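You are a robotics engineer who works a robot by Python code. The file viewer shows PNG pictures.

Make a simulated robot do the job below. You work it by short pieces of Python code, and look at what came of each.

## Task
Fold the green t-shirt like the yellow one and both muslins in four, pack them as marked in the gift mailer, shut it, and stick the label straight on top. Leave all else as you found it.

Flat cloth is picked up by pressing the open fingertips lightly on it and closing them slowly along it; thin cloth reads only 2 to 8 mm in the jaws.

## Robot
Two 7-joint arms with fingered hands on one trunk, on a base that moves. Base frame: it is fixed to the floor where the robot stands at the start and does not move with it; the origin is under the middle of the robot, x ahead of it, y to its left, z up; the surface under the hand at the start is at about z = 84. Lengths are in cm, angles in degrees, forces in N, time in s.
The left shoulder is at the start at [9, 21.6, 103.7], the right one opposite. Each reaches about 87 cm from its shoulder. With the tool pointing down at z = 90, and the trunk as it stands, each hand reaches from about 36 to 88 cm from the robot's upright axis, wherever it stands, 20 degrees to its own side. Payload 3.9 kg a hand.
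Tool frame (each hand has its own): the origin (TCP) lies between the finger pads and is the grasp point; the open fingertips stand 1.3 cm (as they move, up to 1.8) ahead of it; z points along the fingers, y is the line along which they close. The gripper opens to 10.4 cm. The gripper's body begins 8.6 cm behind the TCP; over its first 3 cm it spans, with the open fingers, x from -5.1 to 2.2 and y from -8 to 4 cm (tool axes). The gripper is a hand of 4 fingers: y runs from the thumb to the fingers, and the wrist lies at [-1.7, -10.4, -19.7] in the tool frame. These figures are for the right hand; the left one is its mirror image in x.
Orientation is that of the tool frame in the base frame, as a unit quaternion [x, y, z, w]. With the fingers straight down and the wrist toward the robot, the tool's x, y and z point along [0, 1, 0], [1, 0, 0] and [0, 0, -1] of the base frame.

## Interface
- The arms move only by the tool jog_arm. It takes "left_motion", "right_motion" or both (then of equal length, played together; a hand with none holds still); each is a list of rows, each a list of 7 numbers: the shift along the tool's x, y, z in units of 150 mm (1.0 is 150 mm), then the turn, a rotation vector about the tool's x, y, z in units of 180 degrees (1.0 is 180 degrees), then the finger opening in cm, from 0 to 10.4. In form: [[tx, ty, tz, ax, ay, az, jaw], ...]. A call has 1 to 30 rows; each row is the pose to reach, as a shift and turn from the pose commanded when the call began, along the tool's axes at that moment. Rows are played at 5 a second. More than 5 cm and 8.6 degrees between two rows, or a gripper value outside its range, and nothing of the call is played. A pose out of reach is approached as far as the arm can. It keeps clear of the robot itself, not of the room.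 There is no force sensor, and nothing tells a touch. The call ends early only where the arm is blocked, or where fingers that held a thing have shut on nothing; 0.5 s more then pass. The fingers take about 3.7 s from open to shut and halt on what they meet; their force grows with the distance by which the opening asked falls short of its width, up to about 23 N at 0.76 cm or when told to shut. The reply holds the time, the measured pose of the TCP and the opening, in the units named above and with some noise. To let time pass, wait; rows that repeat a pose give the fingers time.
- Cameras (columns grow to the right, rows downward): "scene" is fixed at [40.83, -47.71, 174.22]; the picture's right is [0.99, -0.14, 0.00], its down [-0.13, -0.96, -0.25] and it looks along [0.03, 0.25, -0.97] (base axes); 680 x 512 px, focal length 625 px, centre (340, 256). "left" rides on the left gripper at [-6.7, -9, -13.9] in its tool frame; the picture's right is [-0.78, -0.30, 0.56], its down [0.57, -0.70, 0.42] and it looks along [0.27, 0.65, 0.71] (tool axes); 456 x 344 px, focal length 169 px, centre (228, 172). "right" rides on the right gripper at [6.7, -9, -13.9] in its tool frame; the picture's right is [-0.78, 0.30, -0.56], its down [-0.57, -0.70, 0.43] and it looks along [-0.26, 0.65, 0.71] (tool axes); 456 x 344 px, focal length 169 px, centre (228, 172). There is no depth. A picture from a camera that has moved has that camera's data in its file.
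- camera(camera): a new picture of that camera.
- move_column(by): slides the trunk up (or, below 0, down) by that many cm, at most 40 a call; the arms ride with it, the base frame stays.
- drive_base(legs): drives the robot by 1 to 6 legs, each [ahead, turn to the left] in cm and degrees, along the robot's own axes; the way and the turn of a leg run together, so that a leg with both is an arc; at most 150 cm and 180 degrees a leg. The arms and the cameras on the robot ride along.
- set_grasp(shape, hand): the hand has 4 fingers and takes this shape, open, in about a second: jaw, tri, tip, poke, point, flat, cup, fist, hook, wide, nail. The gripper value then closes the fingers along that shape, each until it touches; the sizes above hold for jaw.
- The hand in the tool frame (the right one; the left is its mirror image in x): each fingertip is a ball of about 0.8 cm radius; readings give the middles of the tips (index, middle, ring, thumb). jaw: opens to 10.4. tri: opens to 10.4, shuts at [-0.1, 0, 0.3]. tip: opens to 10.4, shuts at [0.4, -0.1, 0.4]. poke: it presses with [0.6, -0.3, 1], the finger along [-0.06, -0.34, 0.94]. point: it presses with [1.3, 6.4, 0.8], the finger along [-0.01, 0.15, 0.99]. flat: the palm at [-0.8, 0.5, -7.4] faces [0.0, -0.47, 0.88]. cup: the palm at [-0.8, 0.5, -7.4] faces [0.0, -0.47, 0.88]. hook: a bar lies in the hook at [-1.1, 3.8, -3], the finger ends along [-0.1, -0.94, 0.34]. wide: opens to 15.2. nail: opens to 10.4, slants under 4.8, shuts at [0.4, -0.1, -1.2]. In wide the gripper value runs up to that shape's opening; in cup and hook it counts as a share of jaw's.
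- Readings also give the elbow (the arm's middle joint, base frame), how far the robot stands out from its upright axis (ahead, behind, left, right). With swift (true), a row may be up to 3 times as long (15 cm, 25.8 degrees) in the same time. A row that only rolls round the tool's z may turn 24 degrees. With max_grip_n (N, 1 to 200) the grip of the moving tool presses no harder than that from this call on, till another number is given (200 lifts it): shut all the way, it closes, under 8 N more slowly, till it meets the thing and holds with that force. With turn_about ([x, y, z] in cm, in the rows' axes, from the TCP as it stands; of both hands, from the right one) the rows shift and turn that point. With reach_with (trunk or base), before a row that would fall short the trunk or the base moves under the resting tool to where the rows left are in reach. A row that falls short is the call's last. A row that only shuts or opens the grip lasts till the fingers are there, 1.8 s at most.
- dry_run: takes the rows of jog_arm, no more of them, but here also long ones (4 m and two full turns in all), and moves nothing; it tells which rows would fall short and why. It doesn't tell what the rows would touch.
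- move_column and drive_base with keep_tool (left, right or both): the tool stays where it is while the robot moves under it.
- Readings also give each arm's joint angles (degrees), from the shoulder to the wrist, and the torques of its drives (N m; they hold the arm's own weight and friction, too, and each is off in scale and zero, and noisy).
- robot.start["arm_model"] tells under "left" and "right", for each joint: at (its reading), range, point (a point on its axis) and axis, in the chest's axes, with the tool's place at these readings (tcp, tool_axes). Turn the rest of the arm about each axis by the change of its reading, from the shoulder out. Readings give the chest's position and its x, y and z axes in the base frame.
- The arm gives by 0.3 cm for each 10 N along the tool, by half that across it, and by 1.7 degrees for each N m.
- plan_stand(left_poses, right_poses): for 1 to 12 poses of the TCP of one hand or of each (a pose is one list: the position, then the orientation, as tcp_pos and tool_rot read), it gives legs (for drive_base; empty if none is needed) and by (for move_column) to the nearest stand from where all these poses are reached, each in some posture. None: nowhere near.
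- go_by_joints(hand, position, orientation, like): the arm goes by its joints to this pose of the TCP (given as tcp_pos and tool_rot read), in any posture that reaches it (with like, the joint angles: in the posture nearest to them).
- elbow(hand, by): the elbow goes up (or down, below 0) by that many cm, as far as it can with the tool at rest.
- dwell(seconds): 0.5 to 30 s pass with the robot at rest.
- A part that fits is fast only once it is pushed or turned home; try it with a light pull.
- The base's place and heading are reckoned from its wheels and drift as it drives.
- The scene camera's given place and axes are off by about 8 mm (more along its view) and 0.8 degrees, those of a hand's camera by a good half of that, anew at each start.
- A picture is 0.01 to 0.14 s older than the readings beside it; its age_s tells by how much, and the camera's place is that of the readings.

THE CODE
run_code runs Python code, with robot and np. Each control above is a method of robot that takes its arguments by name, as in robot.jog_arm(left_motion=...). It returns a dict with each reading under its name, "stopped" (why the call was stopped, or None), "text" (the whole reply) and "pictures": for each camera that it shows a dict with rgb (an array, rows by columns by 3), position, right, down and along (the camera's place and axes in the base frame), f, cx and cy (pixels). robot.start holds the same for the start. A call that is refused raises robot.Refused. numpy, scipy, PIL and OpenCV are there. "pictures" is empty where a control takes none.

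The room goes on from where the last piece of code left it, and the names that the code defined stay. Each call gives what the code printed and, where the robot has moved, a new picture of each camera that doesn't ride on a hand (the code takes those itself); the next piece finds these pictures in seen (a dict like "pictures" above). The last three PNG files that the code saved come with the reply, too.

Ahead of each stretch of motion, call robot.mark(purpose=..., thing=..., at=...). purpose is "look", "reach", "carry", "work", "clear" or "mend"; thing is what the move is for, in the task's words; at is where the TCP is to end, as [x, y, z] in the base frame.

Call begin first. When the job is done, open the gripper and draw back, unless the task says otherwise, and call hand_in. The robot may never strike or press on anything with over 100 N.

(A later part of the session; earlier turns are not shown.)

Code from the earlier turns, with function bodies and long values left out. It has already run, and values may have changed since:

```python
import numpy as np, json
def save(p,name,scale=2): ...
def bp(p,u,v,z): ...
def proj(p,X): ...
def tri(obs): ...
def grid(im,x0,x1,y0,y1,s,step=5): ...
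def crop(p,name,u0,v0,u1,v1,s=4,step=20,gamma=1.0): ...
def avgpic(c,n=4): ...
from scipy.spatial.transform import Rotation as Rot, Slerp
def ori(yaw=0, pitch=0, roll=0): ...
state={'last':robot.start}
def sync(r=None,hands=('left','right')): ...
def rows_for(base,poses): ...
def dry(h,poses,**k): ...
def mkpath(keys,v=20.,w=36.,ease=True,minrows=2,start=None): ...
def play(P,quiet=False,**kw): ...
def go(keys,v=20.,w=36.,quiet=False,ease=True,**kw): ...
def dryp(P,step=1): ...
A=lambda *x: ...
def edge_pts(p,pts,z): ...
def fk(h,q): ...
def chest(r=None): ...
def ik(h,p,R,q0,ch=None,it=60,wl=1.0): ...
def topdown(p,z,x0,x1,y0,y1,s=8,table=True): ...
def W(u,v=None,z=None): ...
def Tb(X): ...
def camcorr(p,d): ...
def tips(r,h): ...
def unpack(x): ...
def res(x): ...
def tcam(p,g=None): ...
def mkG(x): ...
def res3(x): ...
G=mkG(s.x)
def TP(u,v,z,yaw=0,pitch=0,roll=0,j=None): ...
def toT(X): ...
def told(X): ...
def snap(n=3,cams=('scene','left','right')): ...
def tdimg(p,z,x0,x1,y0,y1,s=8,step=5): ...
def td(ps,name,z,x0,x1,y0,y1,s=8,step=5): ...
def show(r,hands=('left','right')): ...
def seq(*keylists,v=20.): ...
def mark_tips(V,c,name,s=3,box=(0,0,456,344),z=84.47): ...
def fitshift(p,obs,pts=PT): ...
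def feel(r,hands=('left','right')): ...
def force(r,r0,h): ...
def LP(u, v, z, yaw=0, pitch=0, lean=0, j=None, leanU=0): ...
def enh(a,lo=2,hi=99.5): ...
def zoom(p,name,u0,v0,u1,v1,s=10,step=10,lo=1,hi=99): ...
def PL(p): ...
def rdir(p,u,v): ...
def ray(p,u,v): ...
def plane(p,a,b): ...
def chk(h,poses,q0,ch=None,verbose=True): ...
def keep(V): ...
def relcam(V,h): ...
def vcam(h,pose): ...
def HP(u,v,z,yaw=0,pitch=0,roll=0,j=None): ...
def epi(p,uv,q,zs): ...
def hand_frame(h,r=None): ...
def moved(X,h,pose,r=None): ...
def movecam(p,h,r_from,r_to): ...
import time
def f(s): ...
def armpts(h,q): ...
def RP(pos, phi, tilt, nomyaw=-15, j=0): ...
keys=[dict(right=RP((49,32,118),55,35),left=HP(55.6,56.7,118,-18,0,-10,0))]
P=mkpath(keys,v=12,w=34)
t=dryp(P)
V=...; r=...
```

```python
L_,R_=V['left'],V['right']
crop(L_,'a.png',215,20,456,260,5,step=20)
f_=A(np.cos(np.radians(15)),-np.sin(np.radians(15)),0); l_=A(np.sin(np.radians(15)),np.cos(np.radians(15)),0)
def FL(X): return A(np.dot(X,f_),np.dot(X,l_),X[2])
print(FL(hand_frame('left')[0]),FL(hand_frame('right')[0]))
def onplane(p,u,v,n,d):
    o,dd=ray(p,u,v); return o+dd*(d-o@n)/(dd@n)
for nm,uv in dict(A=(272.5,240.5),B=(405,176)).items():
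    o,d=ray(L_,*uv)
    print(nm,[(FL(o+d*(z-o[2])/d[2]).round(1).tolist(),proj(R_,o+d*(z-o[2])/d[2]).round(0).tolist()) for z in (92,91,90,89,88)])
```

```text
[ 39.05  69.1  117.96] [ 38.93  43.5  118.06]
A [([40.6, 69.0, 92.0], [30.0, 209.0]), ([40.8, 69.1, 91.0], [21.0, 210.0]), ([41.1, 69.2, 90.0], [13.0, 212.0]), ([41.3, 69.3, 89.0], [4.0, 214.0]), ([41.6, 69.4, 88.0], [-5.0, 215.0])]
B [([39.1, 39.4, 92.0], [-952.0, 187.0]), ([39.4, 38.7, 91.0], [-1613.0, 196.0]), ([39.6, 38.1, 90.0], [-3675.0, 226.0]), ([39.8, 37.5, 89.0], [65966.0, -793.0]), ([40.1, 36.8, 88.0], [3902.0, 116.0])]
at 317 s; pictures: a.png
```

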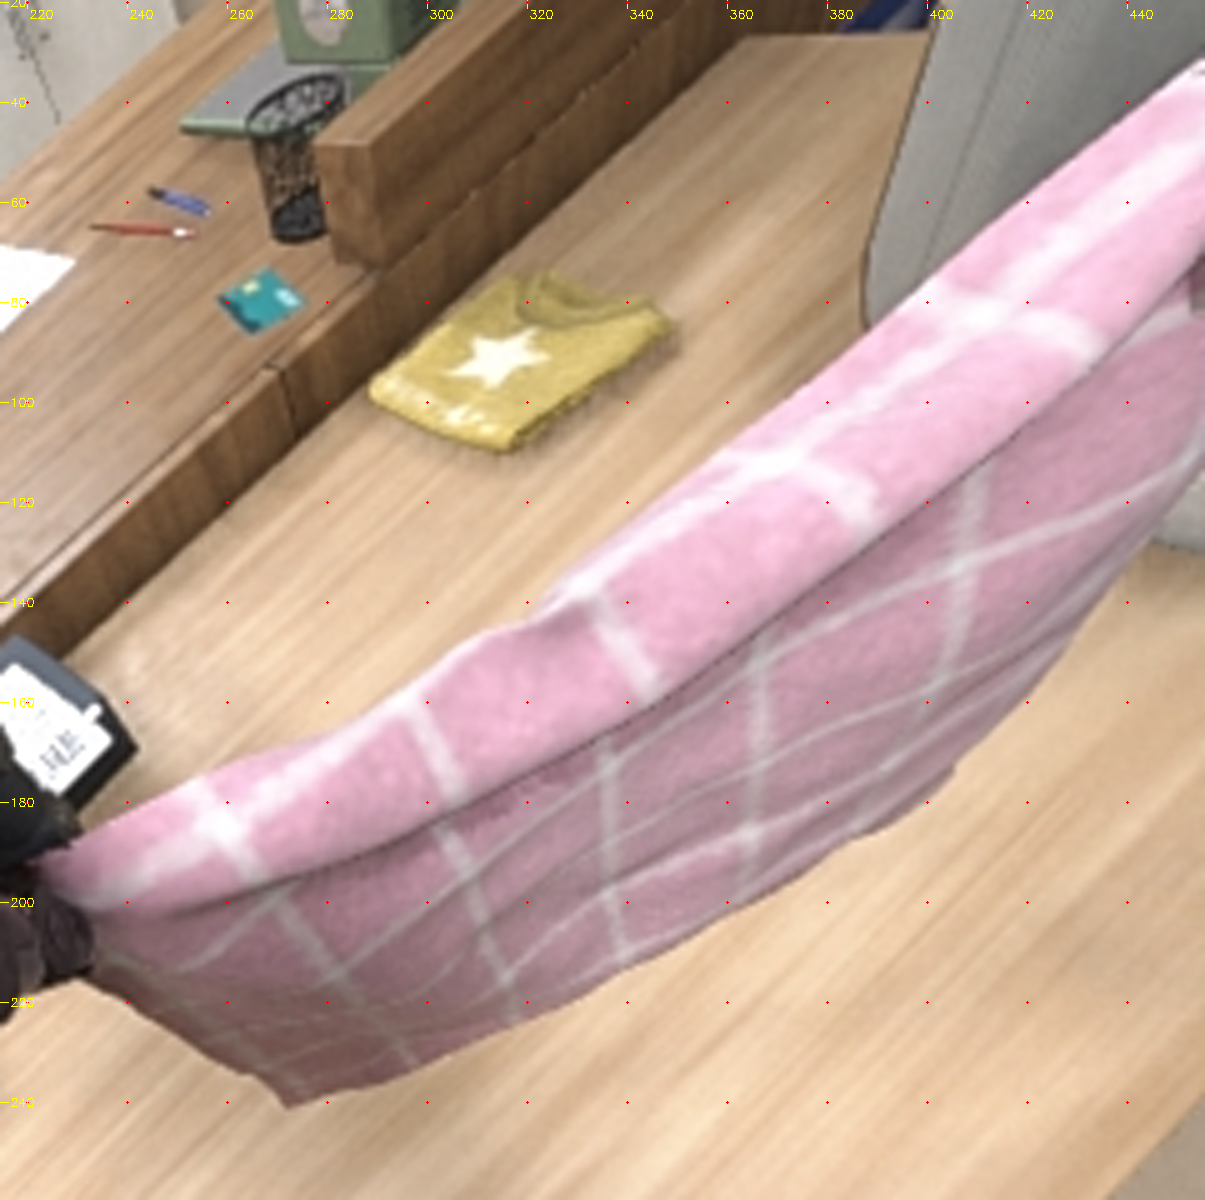

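```python
def UV(f,l,z): return f*f_+l*l_+A(0,0,z)
def ZK(f,z,phi,tilt,lc=53.6,w=26.0,dzr=-1.2,lp=0,dfl=0,v=None):
    k=dict(left=HP(*UV(f+dfl,lc+w/2,z),-18,lp,-8,0),right=RP(UV(f+0.8,lc-w/2,z+dzr),phi,tilt))
    if v: k['v']=v
    return k
keys=[ZK(43.5,114.6,55,35,v=9),ZK(40.5,111.2,53,36,v=8),ZK(34.5,105.3,43,40,v=9),ZK(28.3,99.6,28,45,v=9,dzr=-0.8),ZK(31.5,96.3,16,50,v=7,lp=-4,dzr=-0.5),ZK(35.3,92.6,5,53,v=7,lp=-10,dzr=-0.3)]
P=mkpath(keys,v=10,w=30); t=dryp(P); print(t,len(P['left']))
q=r['right_joint angles']
for k in keys:
    q=chk('right',[k['right']],q); print('   ',armpts('right',q),vcam('right',k['right'])['position'].round(0))
chk('left',[k['left'] for k in keys],r['left_joint angles'])
```

```text
every row is in reach
left fingertips at the last pose, as now bent (base frame): [[66.9, 34.3, 92.2], [67.8, 35.9, 92.1], [68.8, 37.5, 92.2], [66.6, 35.6, 92.5]]
right fingertips at the last pose, as now bent (base frame): [[52.9, 14.1, 92.0], [54.1, 13.1, 92.9], [54.6, 11.3, 93.7], [53.1, 13.0, 92.1]] 26
right [ 53.  28. 113.] e 0.00 [  43.   32.   -7.   87.  127.  -68. -118.] elbow [ 20.  -4. 101.]
    [[20.0, -4.0, 101.0], [30.0, -2.0, 105.0], [51.0, 6.0, 113.0], [51.0, 11.0, 114.0]] [ 49.  12. 105.]
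right [ 50.  29. 110.] e 0.00 [  36.   33.   -9.   96.  126.  -64. -117.] elbow [17. -5. 99.]
    [[17.0, -5.0, 99.0], [27.0, -3.0, 103.0], [48.0, 6.0, 110.0], [48.0, 12.0, 111.0]] [ 46.  13. 102.]
right [ 45.  30. 104.] e 0.00 [  23.   41.  -16.  114.  123.  -46. -110.] elbow [11. -9. 97.]
    [[11.0, -9.0, 97.0], [20.0, -5.0, 100.0], [40.0, 8.0, 105.0], [41.0, 14.0, 106.0]] [37. 15. 97.]
right [39. 32. 99.] e 0.00 [ 21.  60. -34. 132. 116. -14. -92.] elbow [  8. -16. 103.]
    [[8.0, -16.0, 103.0], [15.0, -7.0, 103.0], [31.0, 11.0, 102.0], [32.0, 16.0, 102.0]] [27. 18. 95.]
right [42. 31. 96.] e 0.00 [ 55.  73. -71. 131. 123.  11. -80.] elbow [ 14. -16. 114.]
    [[14.0, -16.0, 114.0], [20.0, -7.0, 111.0], [31.0, 12.0, 102.0], [34.0, 17.0, 101.0]] [28. 19. 94.]
right [45. 30. 92.] e 0.00 [ 72.  69. -90. 124. 136.  20. -80.] elbow [ 18. -13. 118.]
    [[18.0, -13.0, 118.0], [24.0, -5.0, 113.0], [33.0, 13.0, 100.0], [36.0, 17.0, 99.0]] [30. 20. 93.]
left [ 59.  53. 115.] e 0.01 [ 68.  53. -29.  81.  73. -85.  18.] elbow [ 22.  69. 116.]
left [ 56.  54. 111.] e 0.00 [ 58.  57. -25.  92.  73. -83.  21.] elbow [ 19.  72. 113.]
left [ 51.  55. 105.] e 0.00 [ 40.  63. -17. 109.  72. -79.  24.] elbow [ 13.  76. 109.]
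left [ 45.  57. 100.] e 0.00 [ 19.  67.  -8. 122.  70. -74.  25.] elbow [  6.  78. 107.]
left [48. 56. 96.] e 0.00 [ 28.  64. -19. 114.  68. -74.  24.] elbow [  9.  77. 106.]
left [51. 55. 93.] e 0.01 [ 38.  57. -29. 100.  67. -76.  22.] elbow [ 14.  74. 106.]
at 317 s; pictures: scene
```

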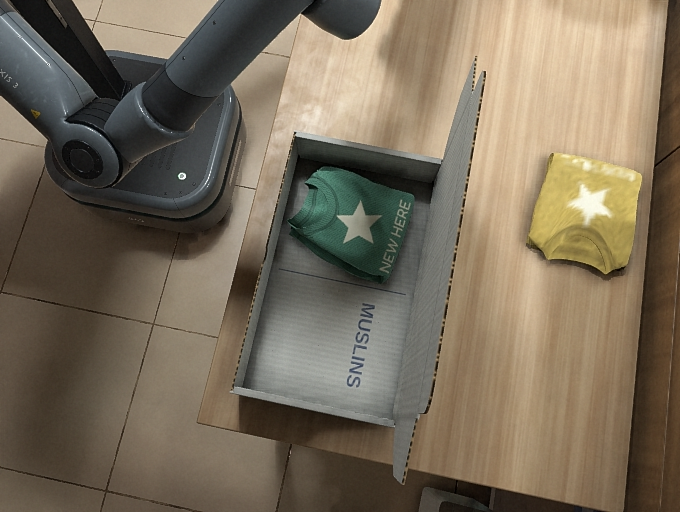

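```python
def ZH(f,z,ypr,lc=53.6,w=26.0,dzr=-1.2,lp=0,v=None):
    k=dict(left=HP(*UV(f,lc+w/2,z),-18,lp,-8,0),right=HP(*UV(f+0.8,lc-w/2,z+dzr),*ypr,0))
    if v: k['v']=v
    return k
keys=[ZK(43.5,114.6,55,35,v=9),ZK(40.5,111.2,53,38,v=8),ZK(34.5,105.3,46,46,v=9),ZH(28.3,99.6,(105,30,-35),v=9,dzr=-0.8),ZH(31.5,96.3,(93,28,-22),v=7,lp=-4,dzr=-0.5),ZH(35.3,92.6,(82,27,-12),v=7,lp=-10,dzr=-0.3)]
P=mkpath(keys,v=10,w=30); t=dryp(P); print(t,len(P['left']))
q=r['right_joint angles']
for k in keys+[ZH(40,87.8,(75,27,-8),dzr=0)]:
    q=chk('right',[k['right']],q); print('   ',armpts('right',q),vcam('right',k['right'])['position'].round(0))
```

```text
every row is in reach
left fingertips at the last pose, as now bent (base frame): [[66.9, 34.3, 92.2], [67.8, 35.9, 92.1], [68.8, 37.5, 92.2], [66.6, 35.6, 92.5]]
right fingertips at the last pose, as now bent (base frame): [[52.6, 14.1, 92.1], [54.3, 13.4, 92.4], [55.3, 11.8, 92.9], [53.1, 13.1, 92.0]] 26
right [ 53.  28. 113.] e 0.00 [  43.   32.   -7.   87.  127.  -68. -118.] elbow [ 20.  -4. 101.]
    [[20.0, -4.0, 101.0], [30.0, -2.0, 105.0], [51.0, 6.0, 113.0], [51.0, 11.0, 114.0]] [ 49.  12. 105.]
right [ 50.  29. 110.] e 0.00 [  37.   35.  -10.   96.  126.  -63. -116.] elbow [17. -6. 99.]
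    [[17.0, -6.0, 99.0], [27.0, -3.0, 103.0], [48.0, 6.0, 111.0], [48.0, 12.0, 111.0]] [ 46.  13. 102.]
right [ 45.  30. 104.] e 0.00 [  28.   46.  -19.  114.  122.  -47. -106.] elbow [ 12. -11. 100.]
    [[12.0, -11.0, 100.0], [22.0, -5.0, 103.0], [41.0, 8.0, 108.0], [41.0, 14.0, 108.0]] [38. 14. 99.]
right [39. 32. 99.] e 0.01 [ 45.  71. -51. 132. 106. -18. -61.] elbow [ 13. -16. 112.]
    [[13.0, -16.0, 112.0], [20.0, -7.0, 111.0], [34.0, 12.0, 108.0], [35.0, 17.0, 107.0]] [ 28.  17. 100.]
right [42. 31. 96.] e 0.00 [ 54.  69. -61. 125. 101. -19. -45.] elbow [ 15. -15. 113.]
    [[15.0, -15.0, 113.0], [22.0, -6.0, 112.0], [37.0, 13.0, 108.0], [38.0, 17.0, 106.0]] [ 31.  17. 100.]
right [45. 30. 92.] e 0.01 [ 55.  64. -64. 115. 102. -21. -39.] elbow [ 17. -13. 112.]
    [[17.0, -13.0, 112.0], [25.0, -5.0, 110.0], [40.0, 12.0, 105.0], [42.0, 17.0, 103.0]] [34. 18. 99.]
right [50. 29. 88.] e 0.01 [ 53.  57. -63. 102. 105. -22. -44.] elbow [ 18. -11. 109.]
    [[18.0, -11.0, 109.0], [27.0, -4.0, 107.0], [44.0, 11.0, 101.0], [46.0, 16.0, 98.0]] [38. 17. 95.]
at 317 s; pictures: scene
```

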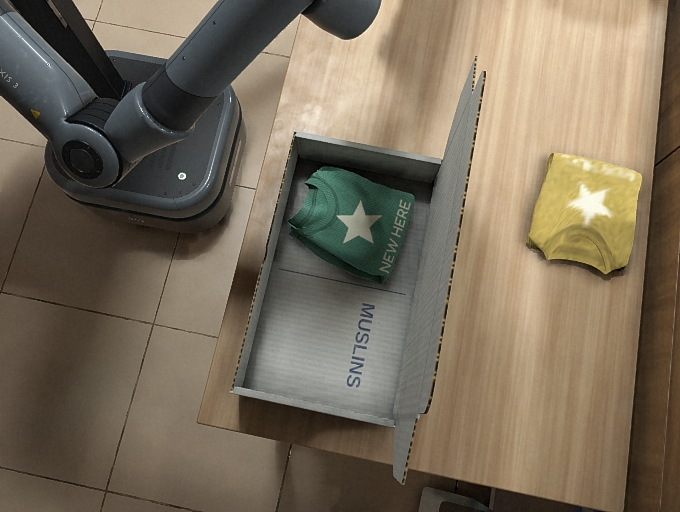

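```python
W=25.8
keys=[ZK(43.5,114.6,55,35,v=9,w=W),ZK(40.5,111.2,53,38,v=8,w=W),ZK(34.5,105.3,46,46,v=9,w=W),ZH(28.3,99.6,(108,30,-38),v=9,dzr=-0.8,w=W),ZH(31.5,96.3,(96,28,-25),v=7,lp=-4,dzr=-0.5,w=W),ZH(35.3,92.6,(86,27,-15),v=7,lp=-10,dzr=-0.3,w=W)]
robot.mark(purpose='work',thing='pink muslin',at=told(UV(35.3,66.5,92.6)))
r=go(keys,v=10,w=30)
V=keep(snap(3))
mark_tips(V,'left','a.png',3)
mark_tips(V,'right','b.png',3)
```

```text
left tcp [51.27 55.01 92.61] err [-0.04 -0.09  0.01] rot [-0.  -0.2  0.1] gap 0.0 elbow [ 14.  75. 107.] q [40.1, 60.0, -32.5, 100.8, 69.3, -73.2, 22.9]
right tcp [45.28 29.96 92.37] err [-0.13 -0.01  0.07] rot [ 0.1 -0.3 -0.4] gap 0.0 elbow [ 15. -12. 104.] q [37.7, 53.3, -42.8, 114.3, 90.5, -36.6, -42.7]
t 322.2 stopped None chest [-10.47  30.15 116.15]
at 322 s; pictures: scene, a.png, b.png
```

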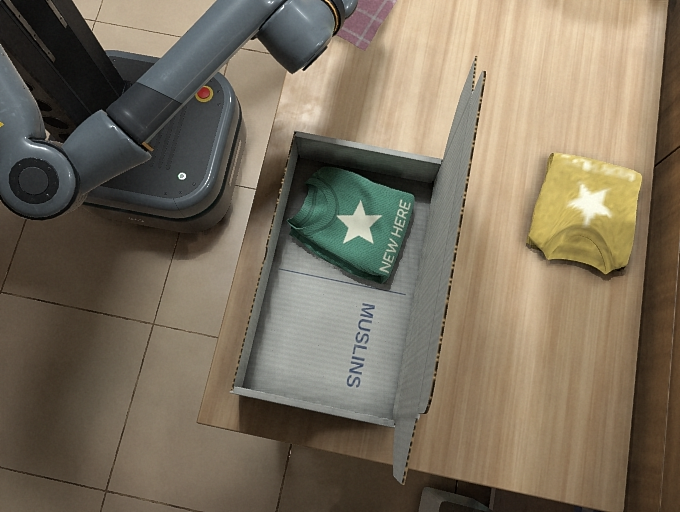

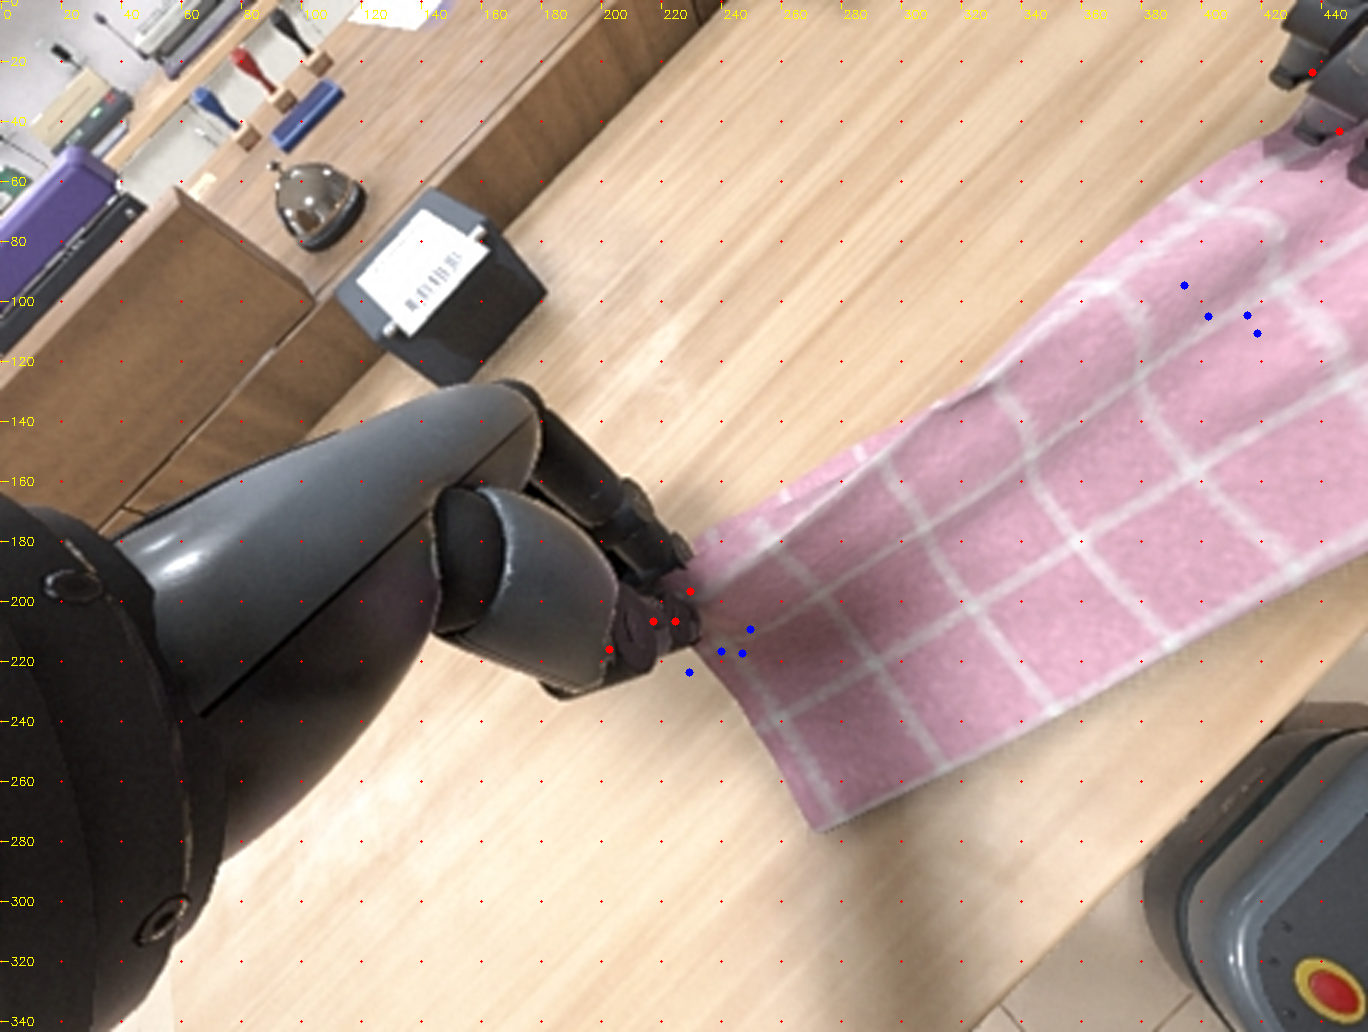

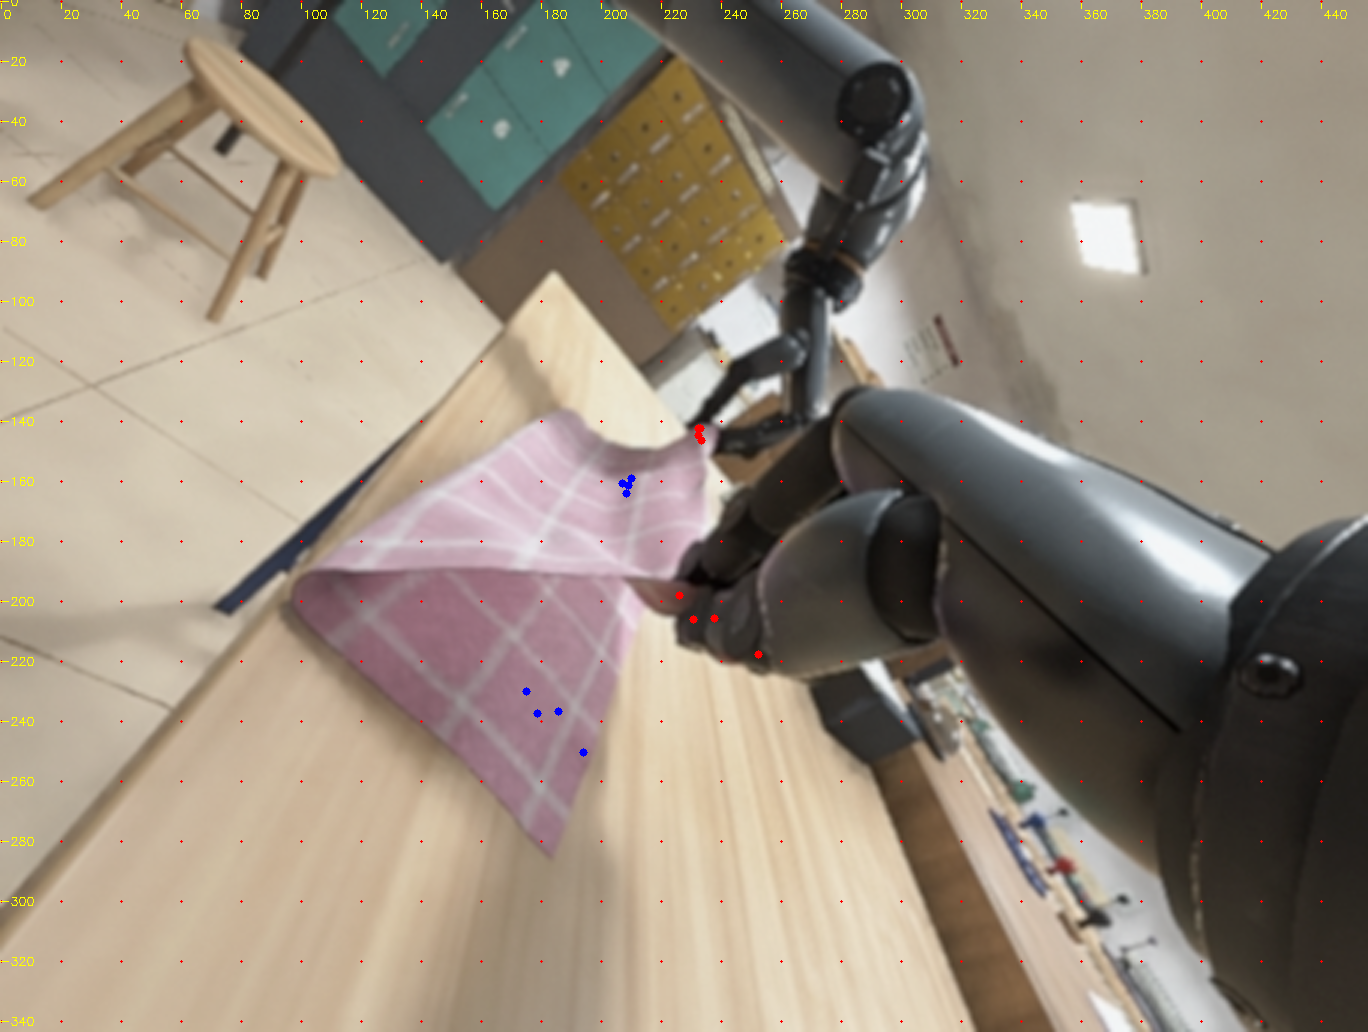

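```python
def toFL(p):
    q=dict(p); M=np.array([f_,l_,[0,0,1]])
    for k in('position','right','down','along'): q[k]=M@p[k]
    return q
td([toFL(V['left'])],'a.png',84.4,24,46,34,74,30,2)
td([toFL(V['right'])],'b.png',84.0,24,46,34,74,30,2)
L_,R_,S=V['left'],V['right'],V['scene']
print('B right cam',FL(bp(R_,183.5,286,84.0)),FL(bp(R_,183.5,286,84.3)),'scene',FL(bp(S,365,49,84.2)),FL(tri([(R_,183.5,286),(S,365,49)])[0]))
print('left edge pts',FL(bp(L_,235,175,84.4)),FL(bp(L_,262,162.5,84.4)),FL(bp(L_,285,148,84.4)),'fold L',FL(bp(L_,271,277,85)),'fold R',FL(bp(R_,97,199,84.8)))
print(FL(hand_frame('left')[0]),FL(hand_frame('right')[0]))
```

```text
B right cam [39.11 36.84 84.  ] [38.89 36.6  84.3 ] scene [39.59 37.46 84.2 ] [39.51 37.53 83.56]
left edge pts [42.  65.1 84.4] [41.23 60.36 84.4 ] [41.18 56.24 84.4 ] fold L [27.38 67.26 85.  ] fold R [27.32 37.08 84.8 ]
[35.28 66.4  92.61] [35.98 40.66 92.37]
at 322 s; pictures: a.png, b.png
```

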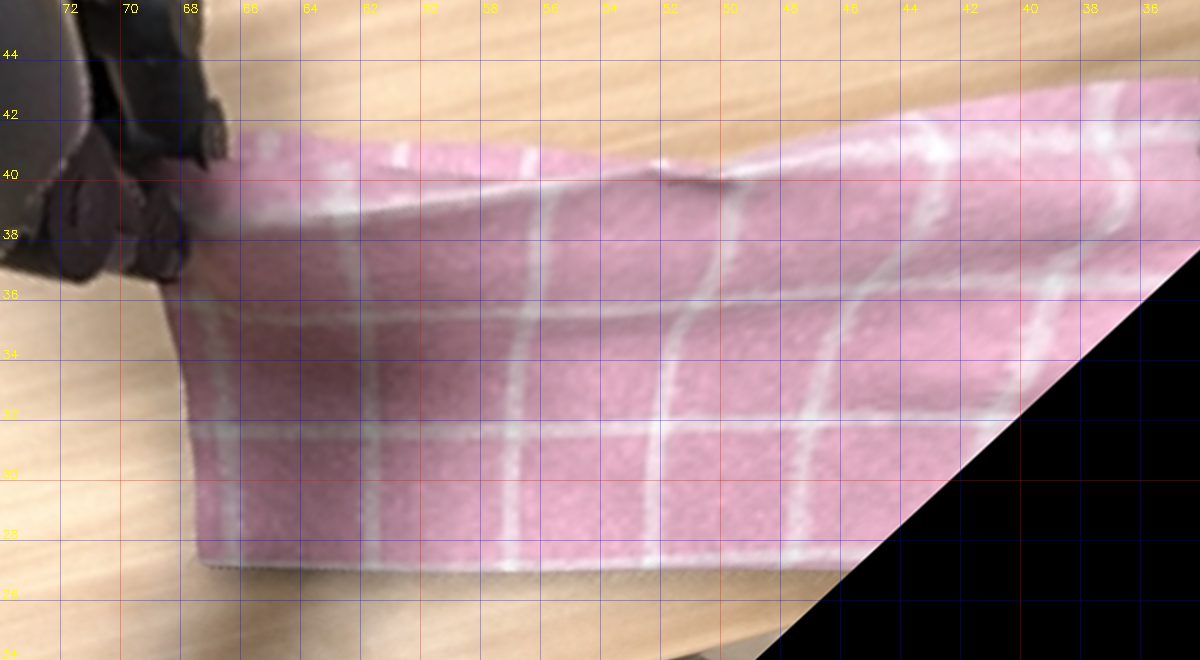

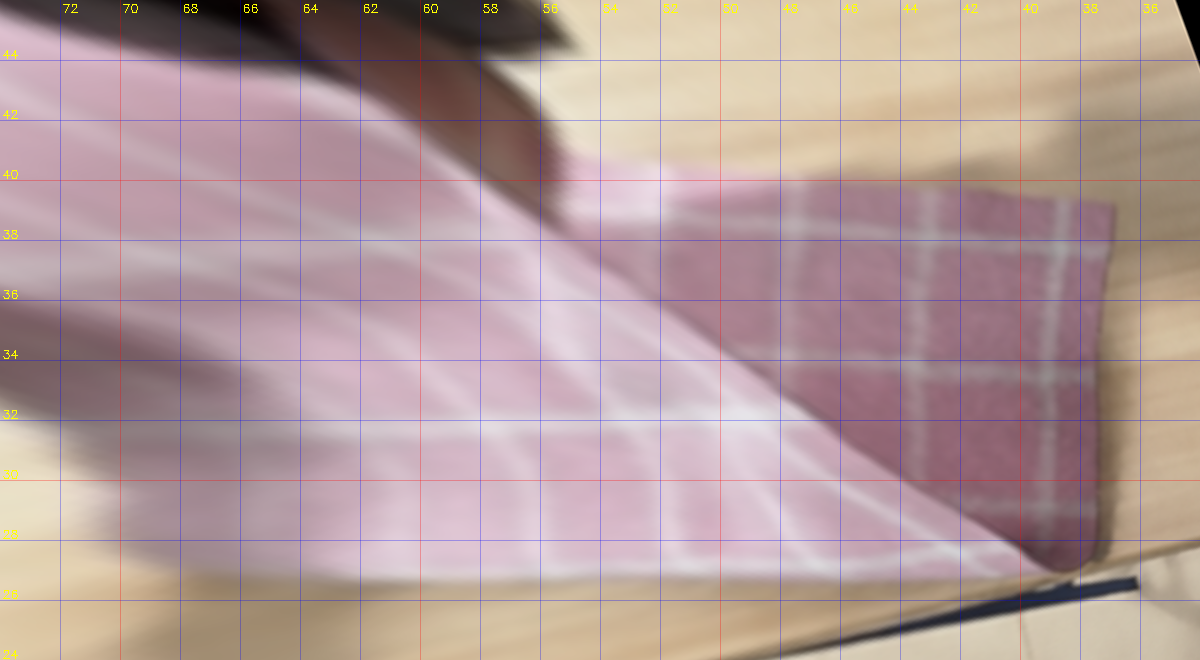

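```python
def ZZ(L,R,ypr,lp=-10,v=None,j=0,lyaw=-20):
    k=dict(left=HP(*UV(*L),lyaw,lp,-8,j),right=HP(*UV(*R),*ypr,j))
    if v: k['v']=v
    return k
keys=[ZZ((32,66,96),(29.5,40.3,98),(95,28,-25),v=9),ZZ((30,65.7,97),(24.8,40.2,96.8),(98,28,-28),v=8),ZZ((32,65.5,94.8),(27.5,39.9,94.3),(92,27,-22),v=6),ZZ((36.2,65.0,90.8),(33.2,39.3,90.2),(82,26,-12),v=7,lp=-13)]
P=mkpath(keys,v=10,w=30); t=dryp(P); print(t,len(P['left']))
if t.startswith('every'):
    robot.mark(purpose='work',thing='pink muslin',at=told(UV(36.2,65,90.8)))
    r=play(P)
    V=keep(snap(3))
    mark_tips(V,'left','a.png',3)
    mark_tips(V,'right','b.png',3)
    td([toFL(V['left']),toFL(V['right'])],'c.png',84.4,22,46,34,70,19,2)
```

```text
every row is in reach
left fingertips at the last pose, as now bent (base frame): [[66.7, 32.5, 90.4], [67.7, 34.1, 90.3], [68.7, 35.6, 90.4], [66.6, 33.7, 90.8]]
right fingertips at the last pose, as now bent (base frame): [[49.5, 14.7, 89.9], [51.2, 14.0, 90.2], [52.2, 12.3, 90.8], [50.0, 13.7, 89.9]] 18
left tcp [51.78 53.32 90.75] err [-0.01 -0.09 -0.05] rot [-0.1 -0.   0.3] gap 0.0 elbow [ 16.  73. 107.] q [43.4, 56.5, -36.6, 96.7, 69.2, -74.5, 21.1]
right tcp [42.21 29.37 90.24] err [-0.03 -0.    0.04] rot [-0.1 -0.4 -0.4] gap 0.0 elbow [ 12. -13. 103.] q [32.4, 55.8, -44.0, 120.4, 82.1, -33.8, -34.2]
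t 326.5 stopped None chest [-10.46  30.15 116.13]
at 327 s; pictures: scene, a.png, b.png, c.png
```

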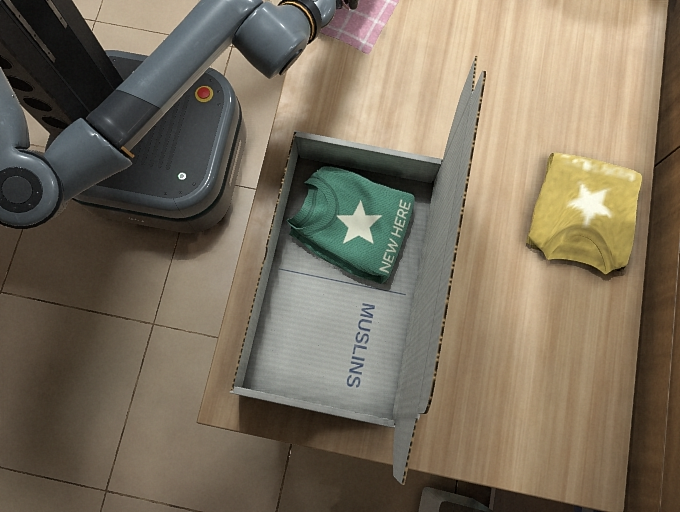

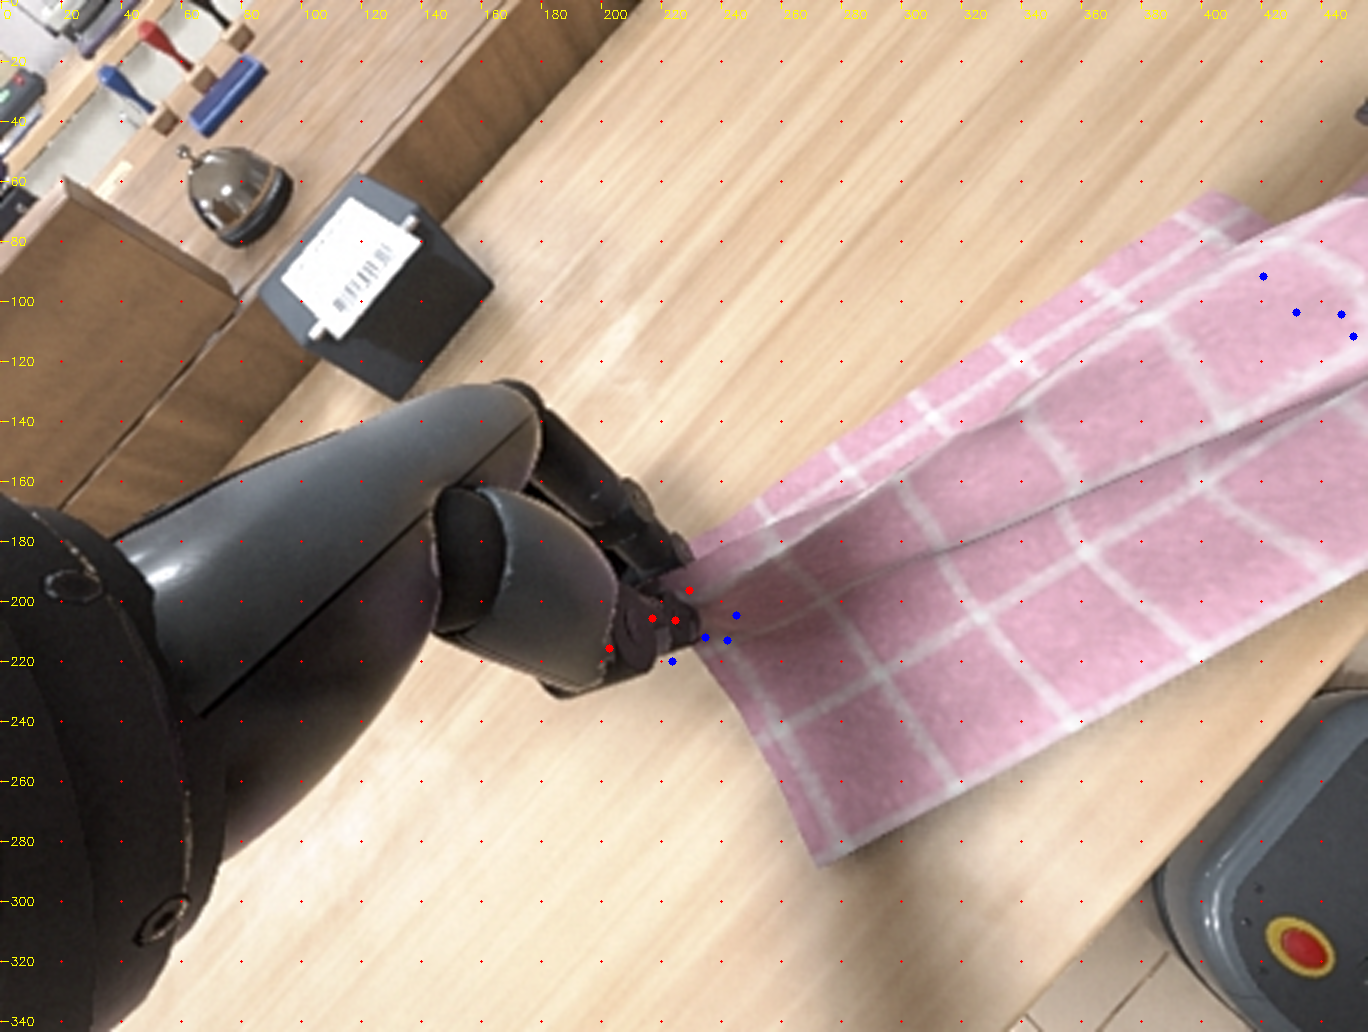

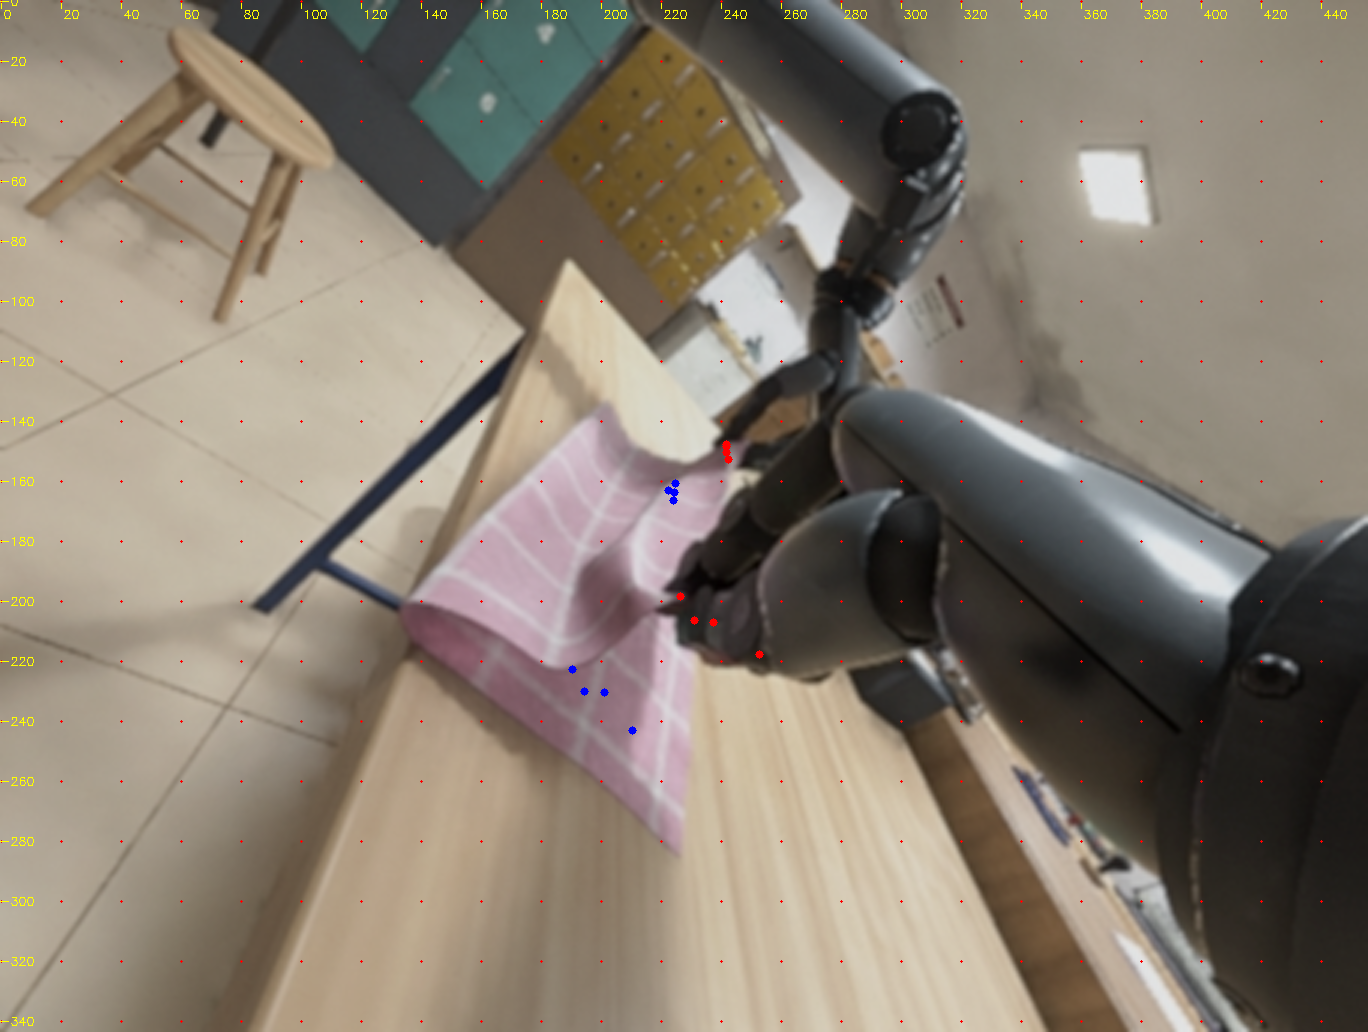

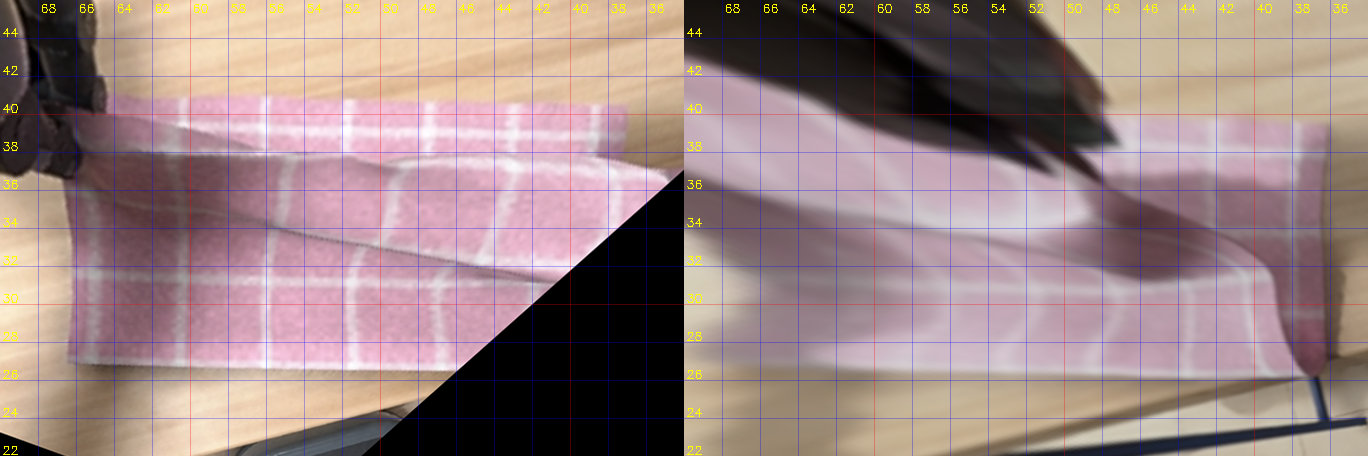

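```python
k1=[ZZ((38.2,64.6,87.4),(37.2,38.3,87.0),(77,25,-8),v=5,lp=-15)]
k2=[ZZ((39.4,64.6,87.3),(37.6,37.6,87.2),(77,25,-8),lp=-15,j=1.6),ZZ((40.8,64.8,87.6),(38.0,36.2,87.9),(77,24,-8),lp=-15,j=3.2),ZZ((41.0,65.2,91),(38.0,35.2,91),(78,20,-6),lp=-12,j=4.2,v=9),ZZ((37,62,98),(38.5,38,97.5),(84,8,-3),lp=-4,j=4.6,lyaw=5,v=14)]
k2[0]['t']=0.7;k2[1]['t']=0.7
P=seq(k1,k2); t=dryp(P); print(t)
if t.startswith('every'):
    robot.mark(purpose='work',thing='pink muslin',at=told(UV(38.2,64.6,87.4)))
    r=go(k1,quiet=True)
    Va=keep(snap(1,('left','right')))
    robot.mark(purpose='clear',thing='pink muslin',at=told(UV(37,62,98)))
    r=go(k2)
    V=keep(snap(3))
    mark_tips(V,'left','a.png',3)
    mark_tips(V,'right','b.png',3)
    td([toFL(V['left']),toFL(V['right'])],'c.png',84.6,22,46,34,70,19,2)
```

```text
every row is in reach
left fingertips at the last pose, as now bent (base frame): [[66.1, 29.6, 97.6], [66.4, 31.4, 97.5], [66.6, 33.2, 97.6], [65.5, 30.6, 97.9]]
right fingertips at the last pose, as now bent (base frame): [[53.0, 10.5, 97.2], [54.7, 9.9, 97.1], [56.0, 8.6, 97.7], [53.5, 9.6, 97.2]]
left tcp [51.8  50.3  97.98] err [ 0.02 -0.01 -0.02] rot [-0.3  0.  -0.2] gap 4.45 elbow [ 15.  74. 108.] q [43.1, 58.1, -35.1, 111.6, 51.0, -80.1, 58.1]
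right tcp [46.9  26.77 97.58] err [-0.12  0.03  0.08] rot [-0.1 -0.   0.1] gap 4.49 elbow [ 20. -10. 110.] q [56.0, 52.5, -44.4, 104.6, 96.4, -62.8, -30.6]
t 332.6 stopped None chest [-10.41  30.15 116.22]
at 333 s; pictures: scene, a.png, b.png, c.png
```

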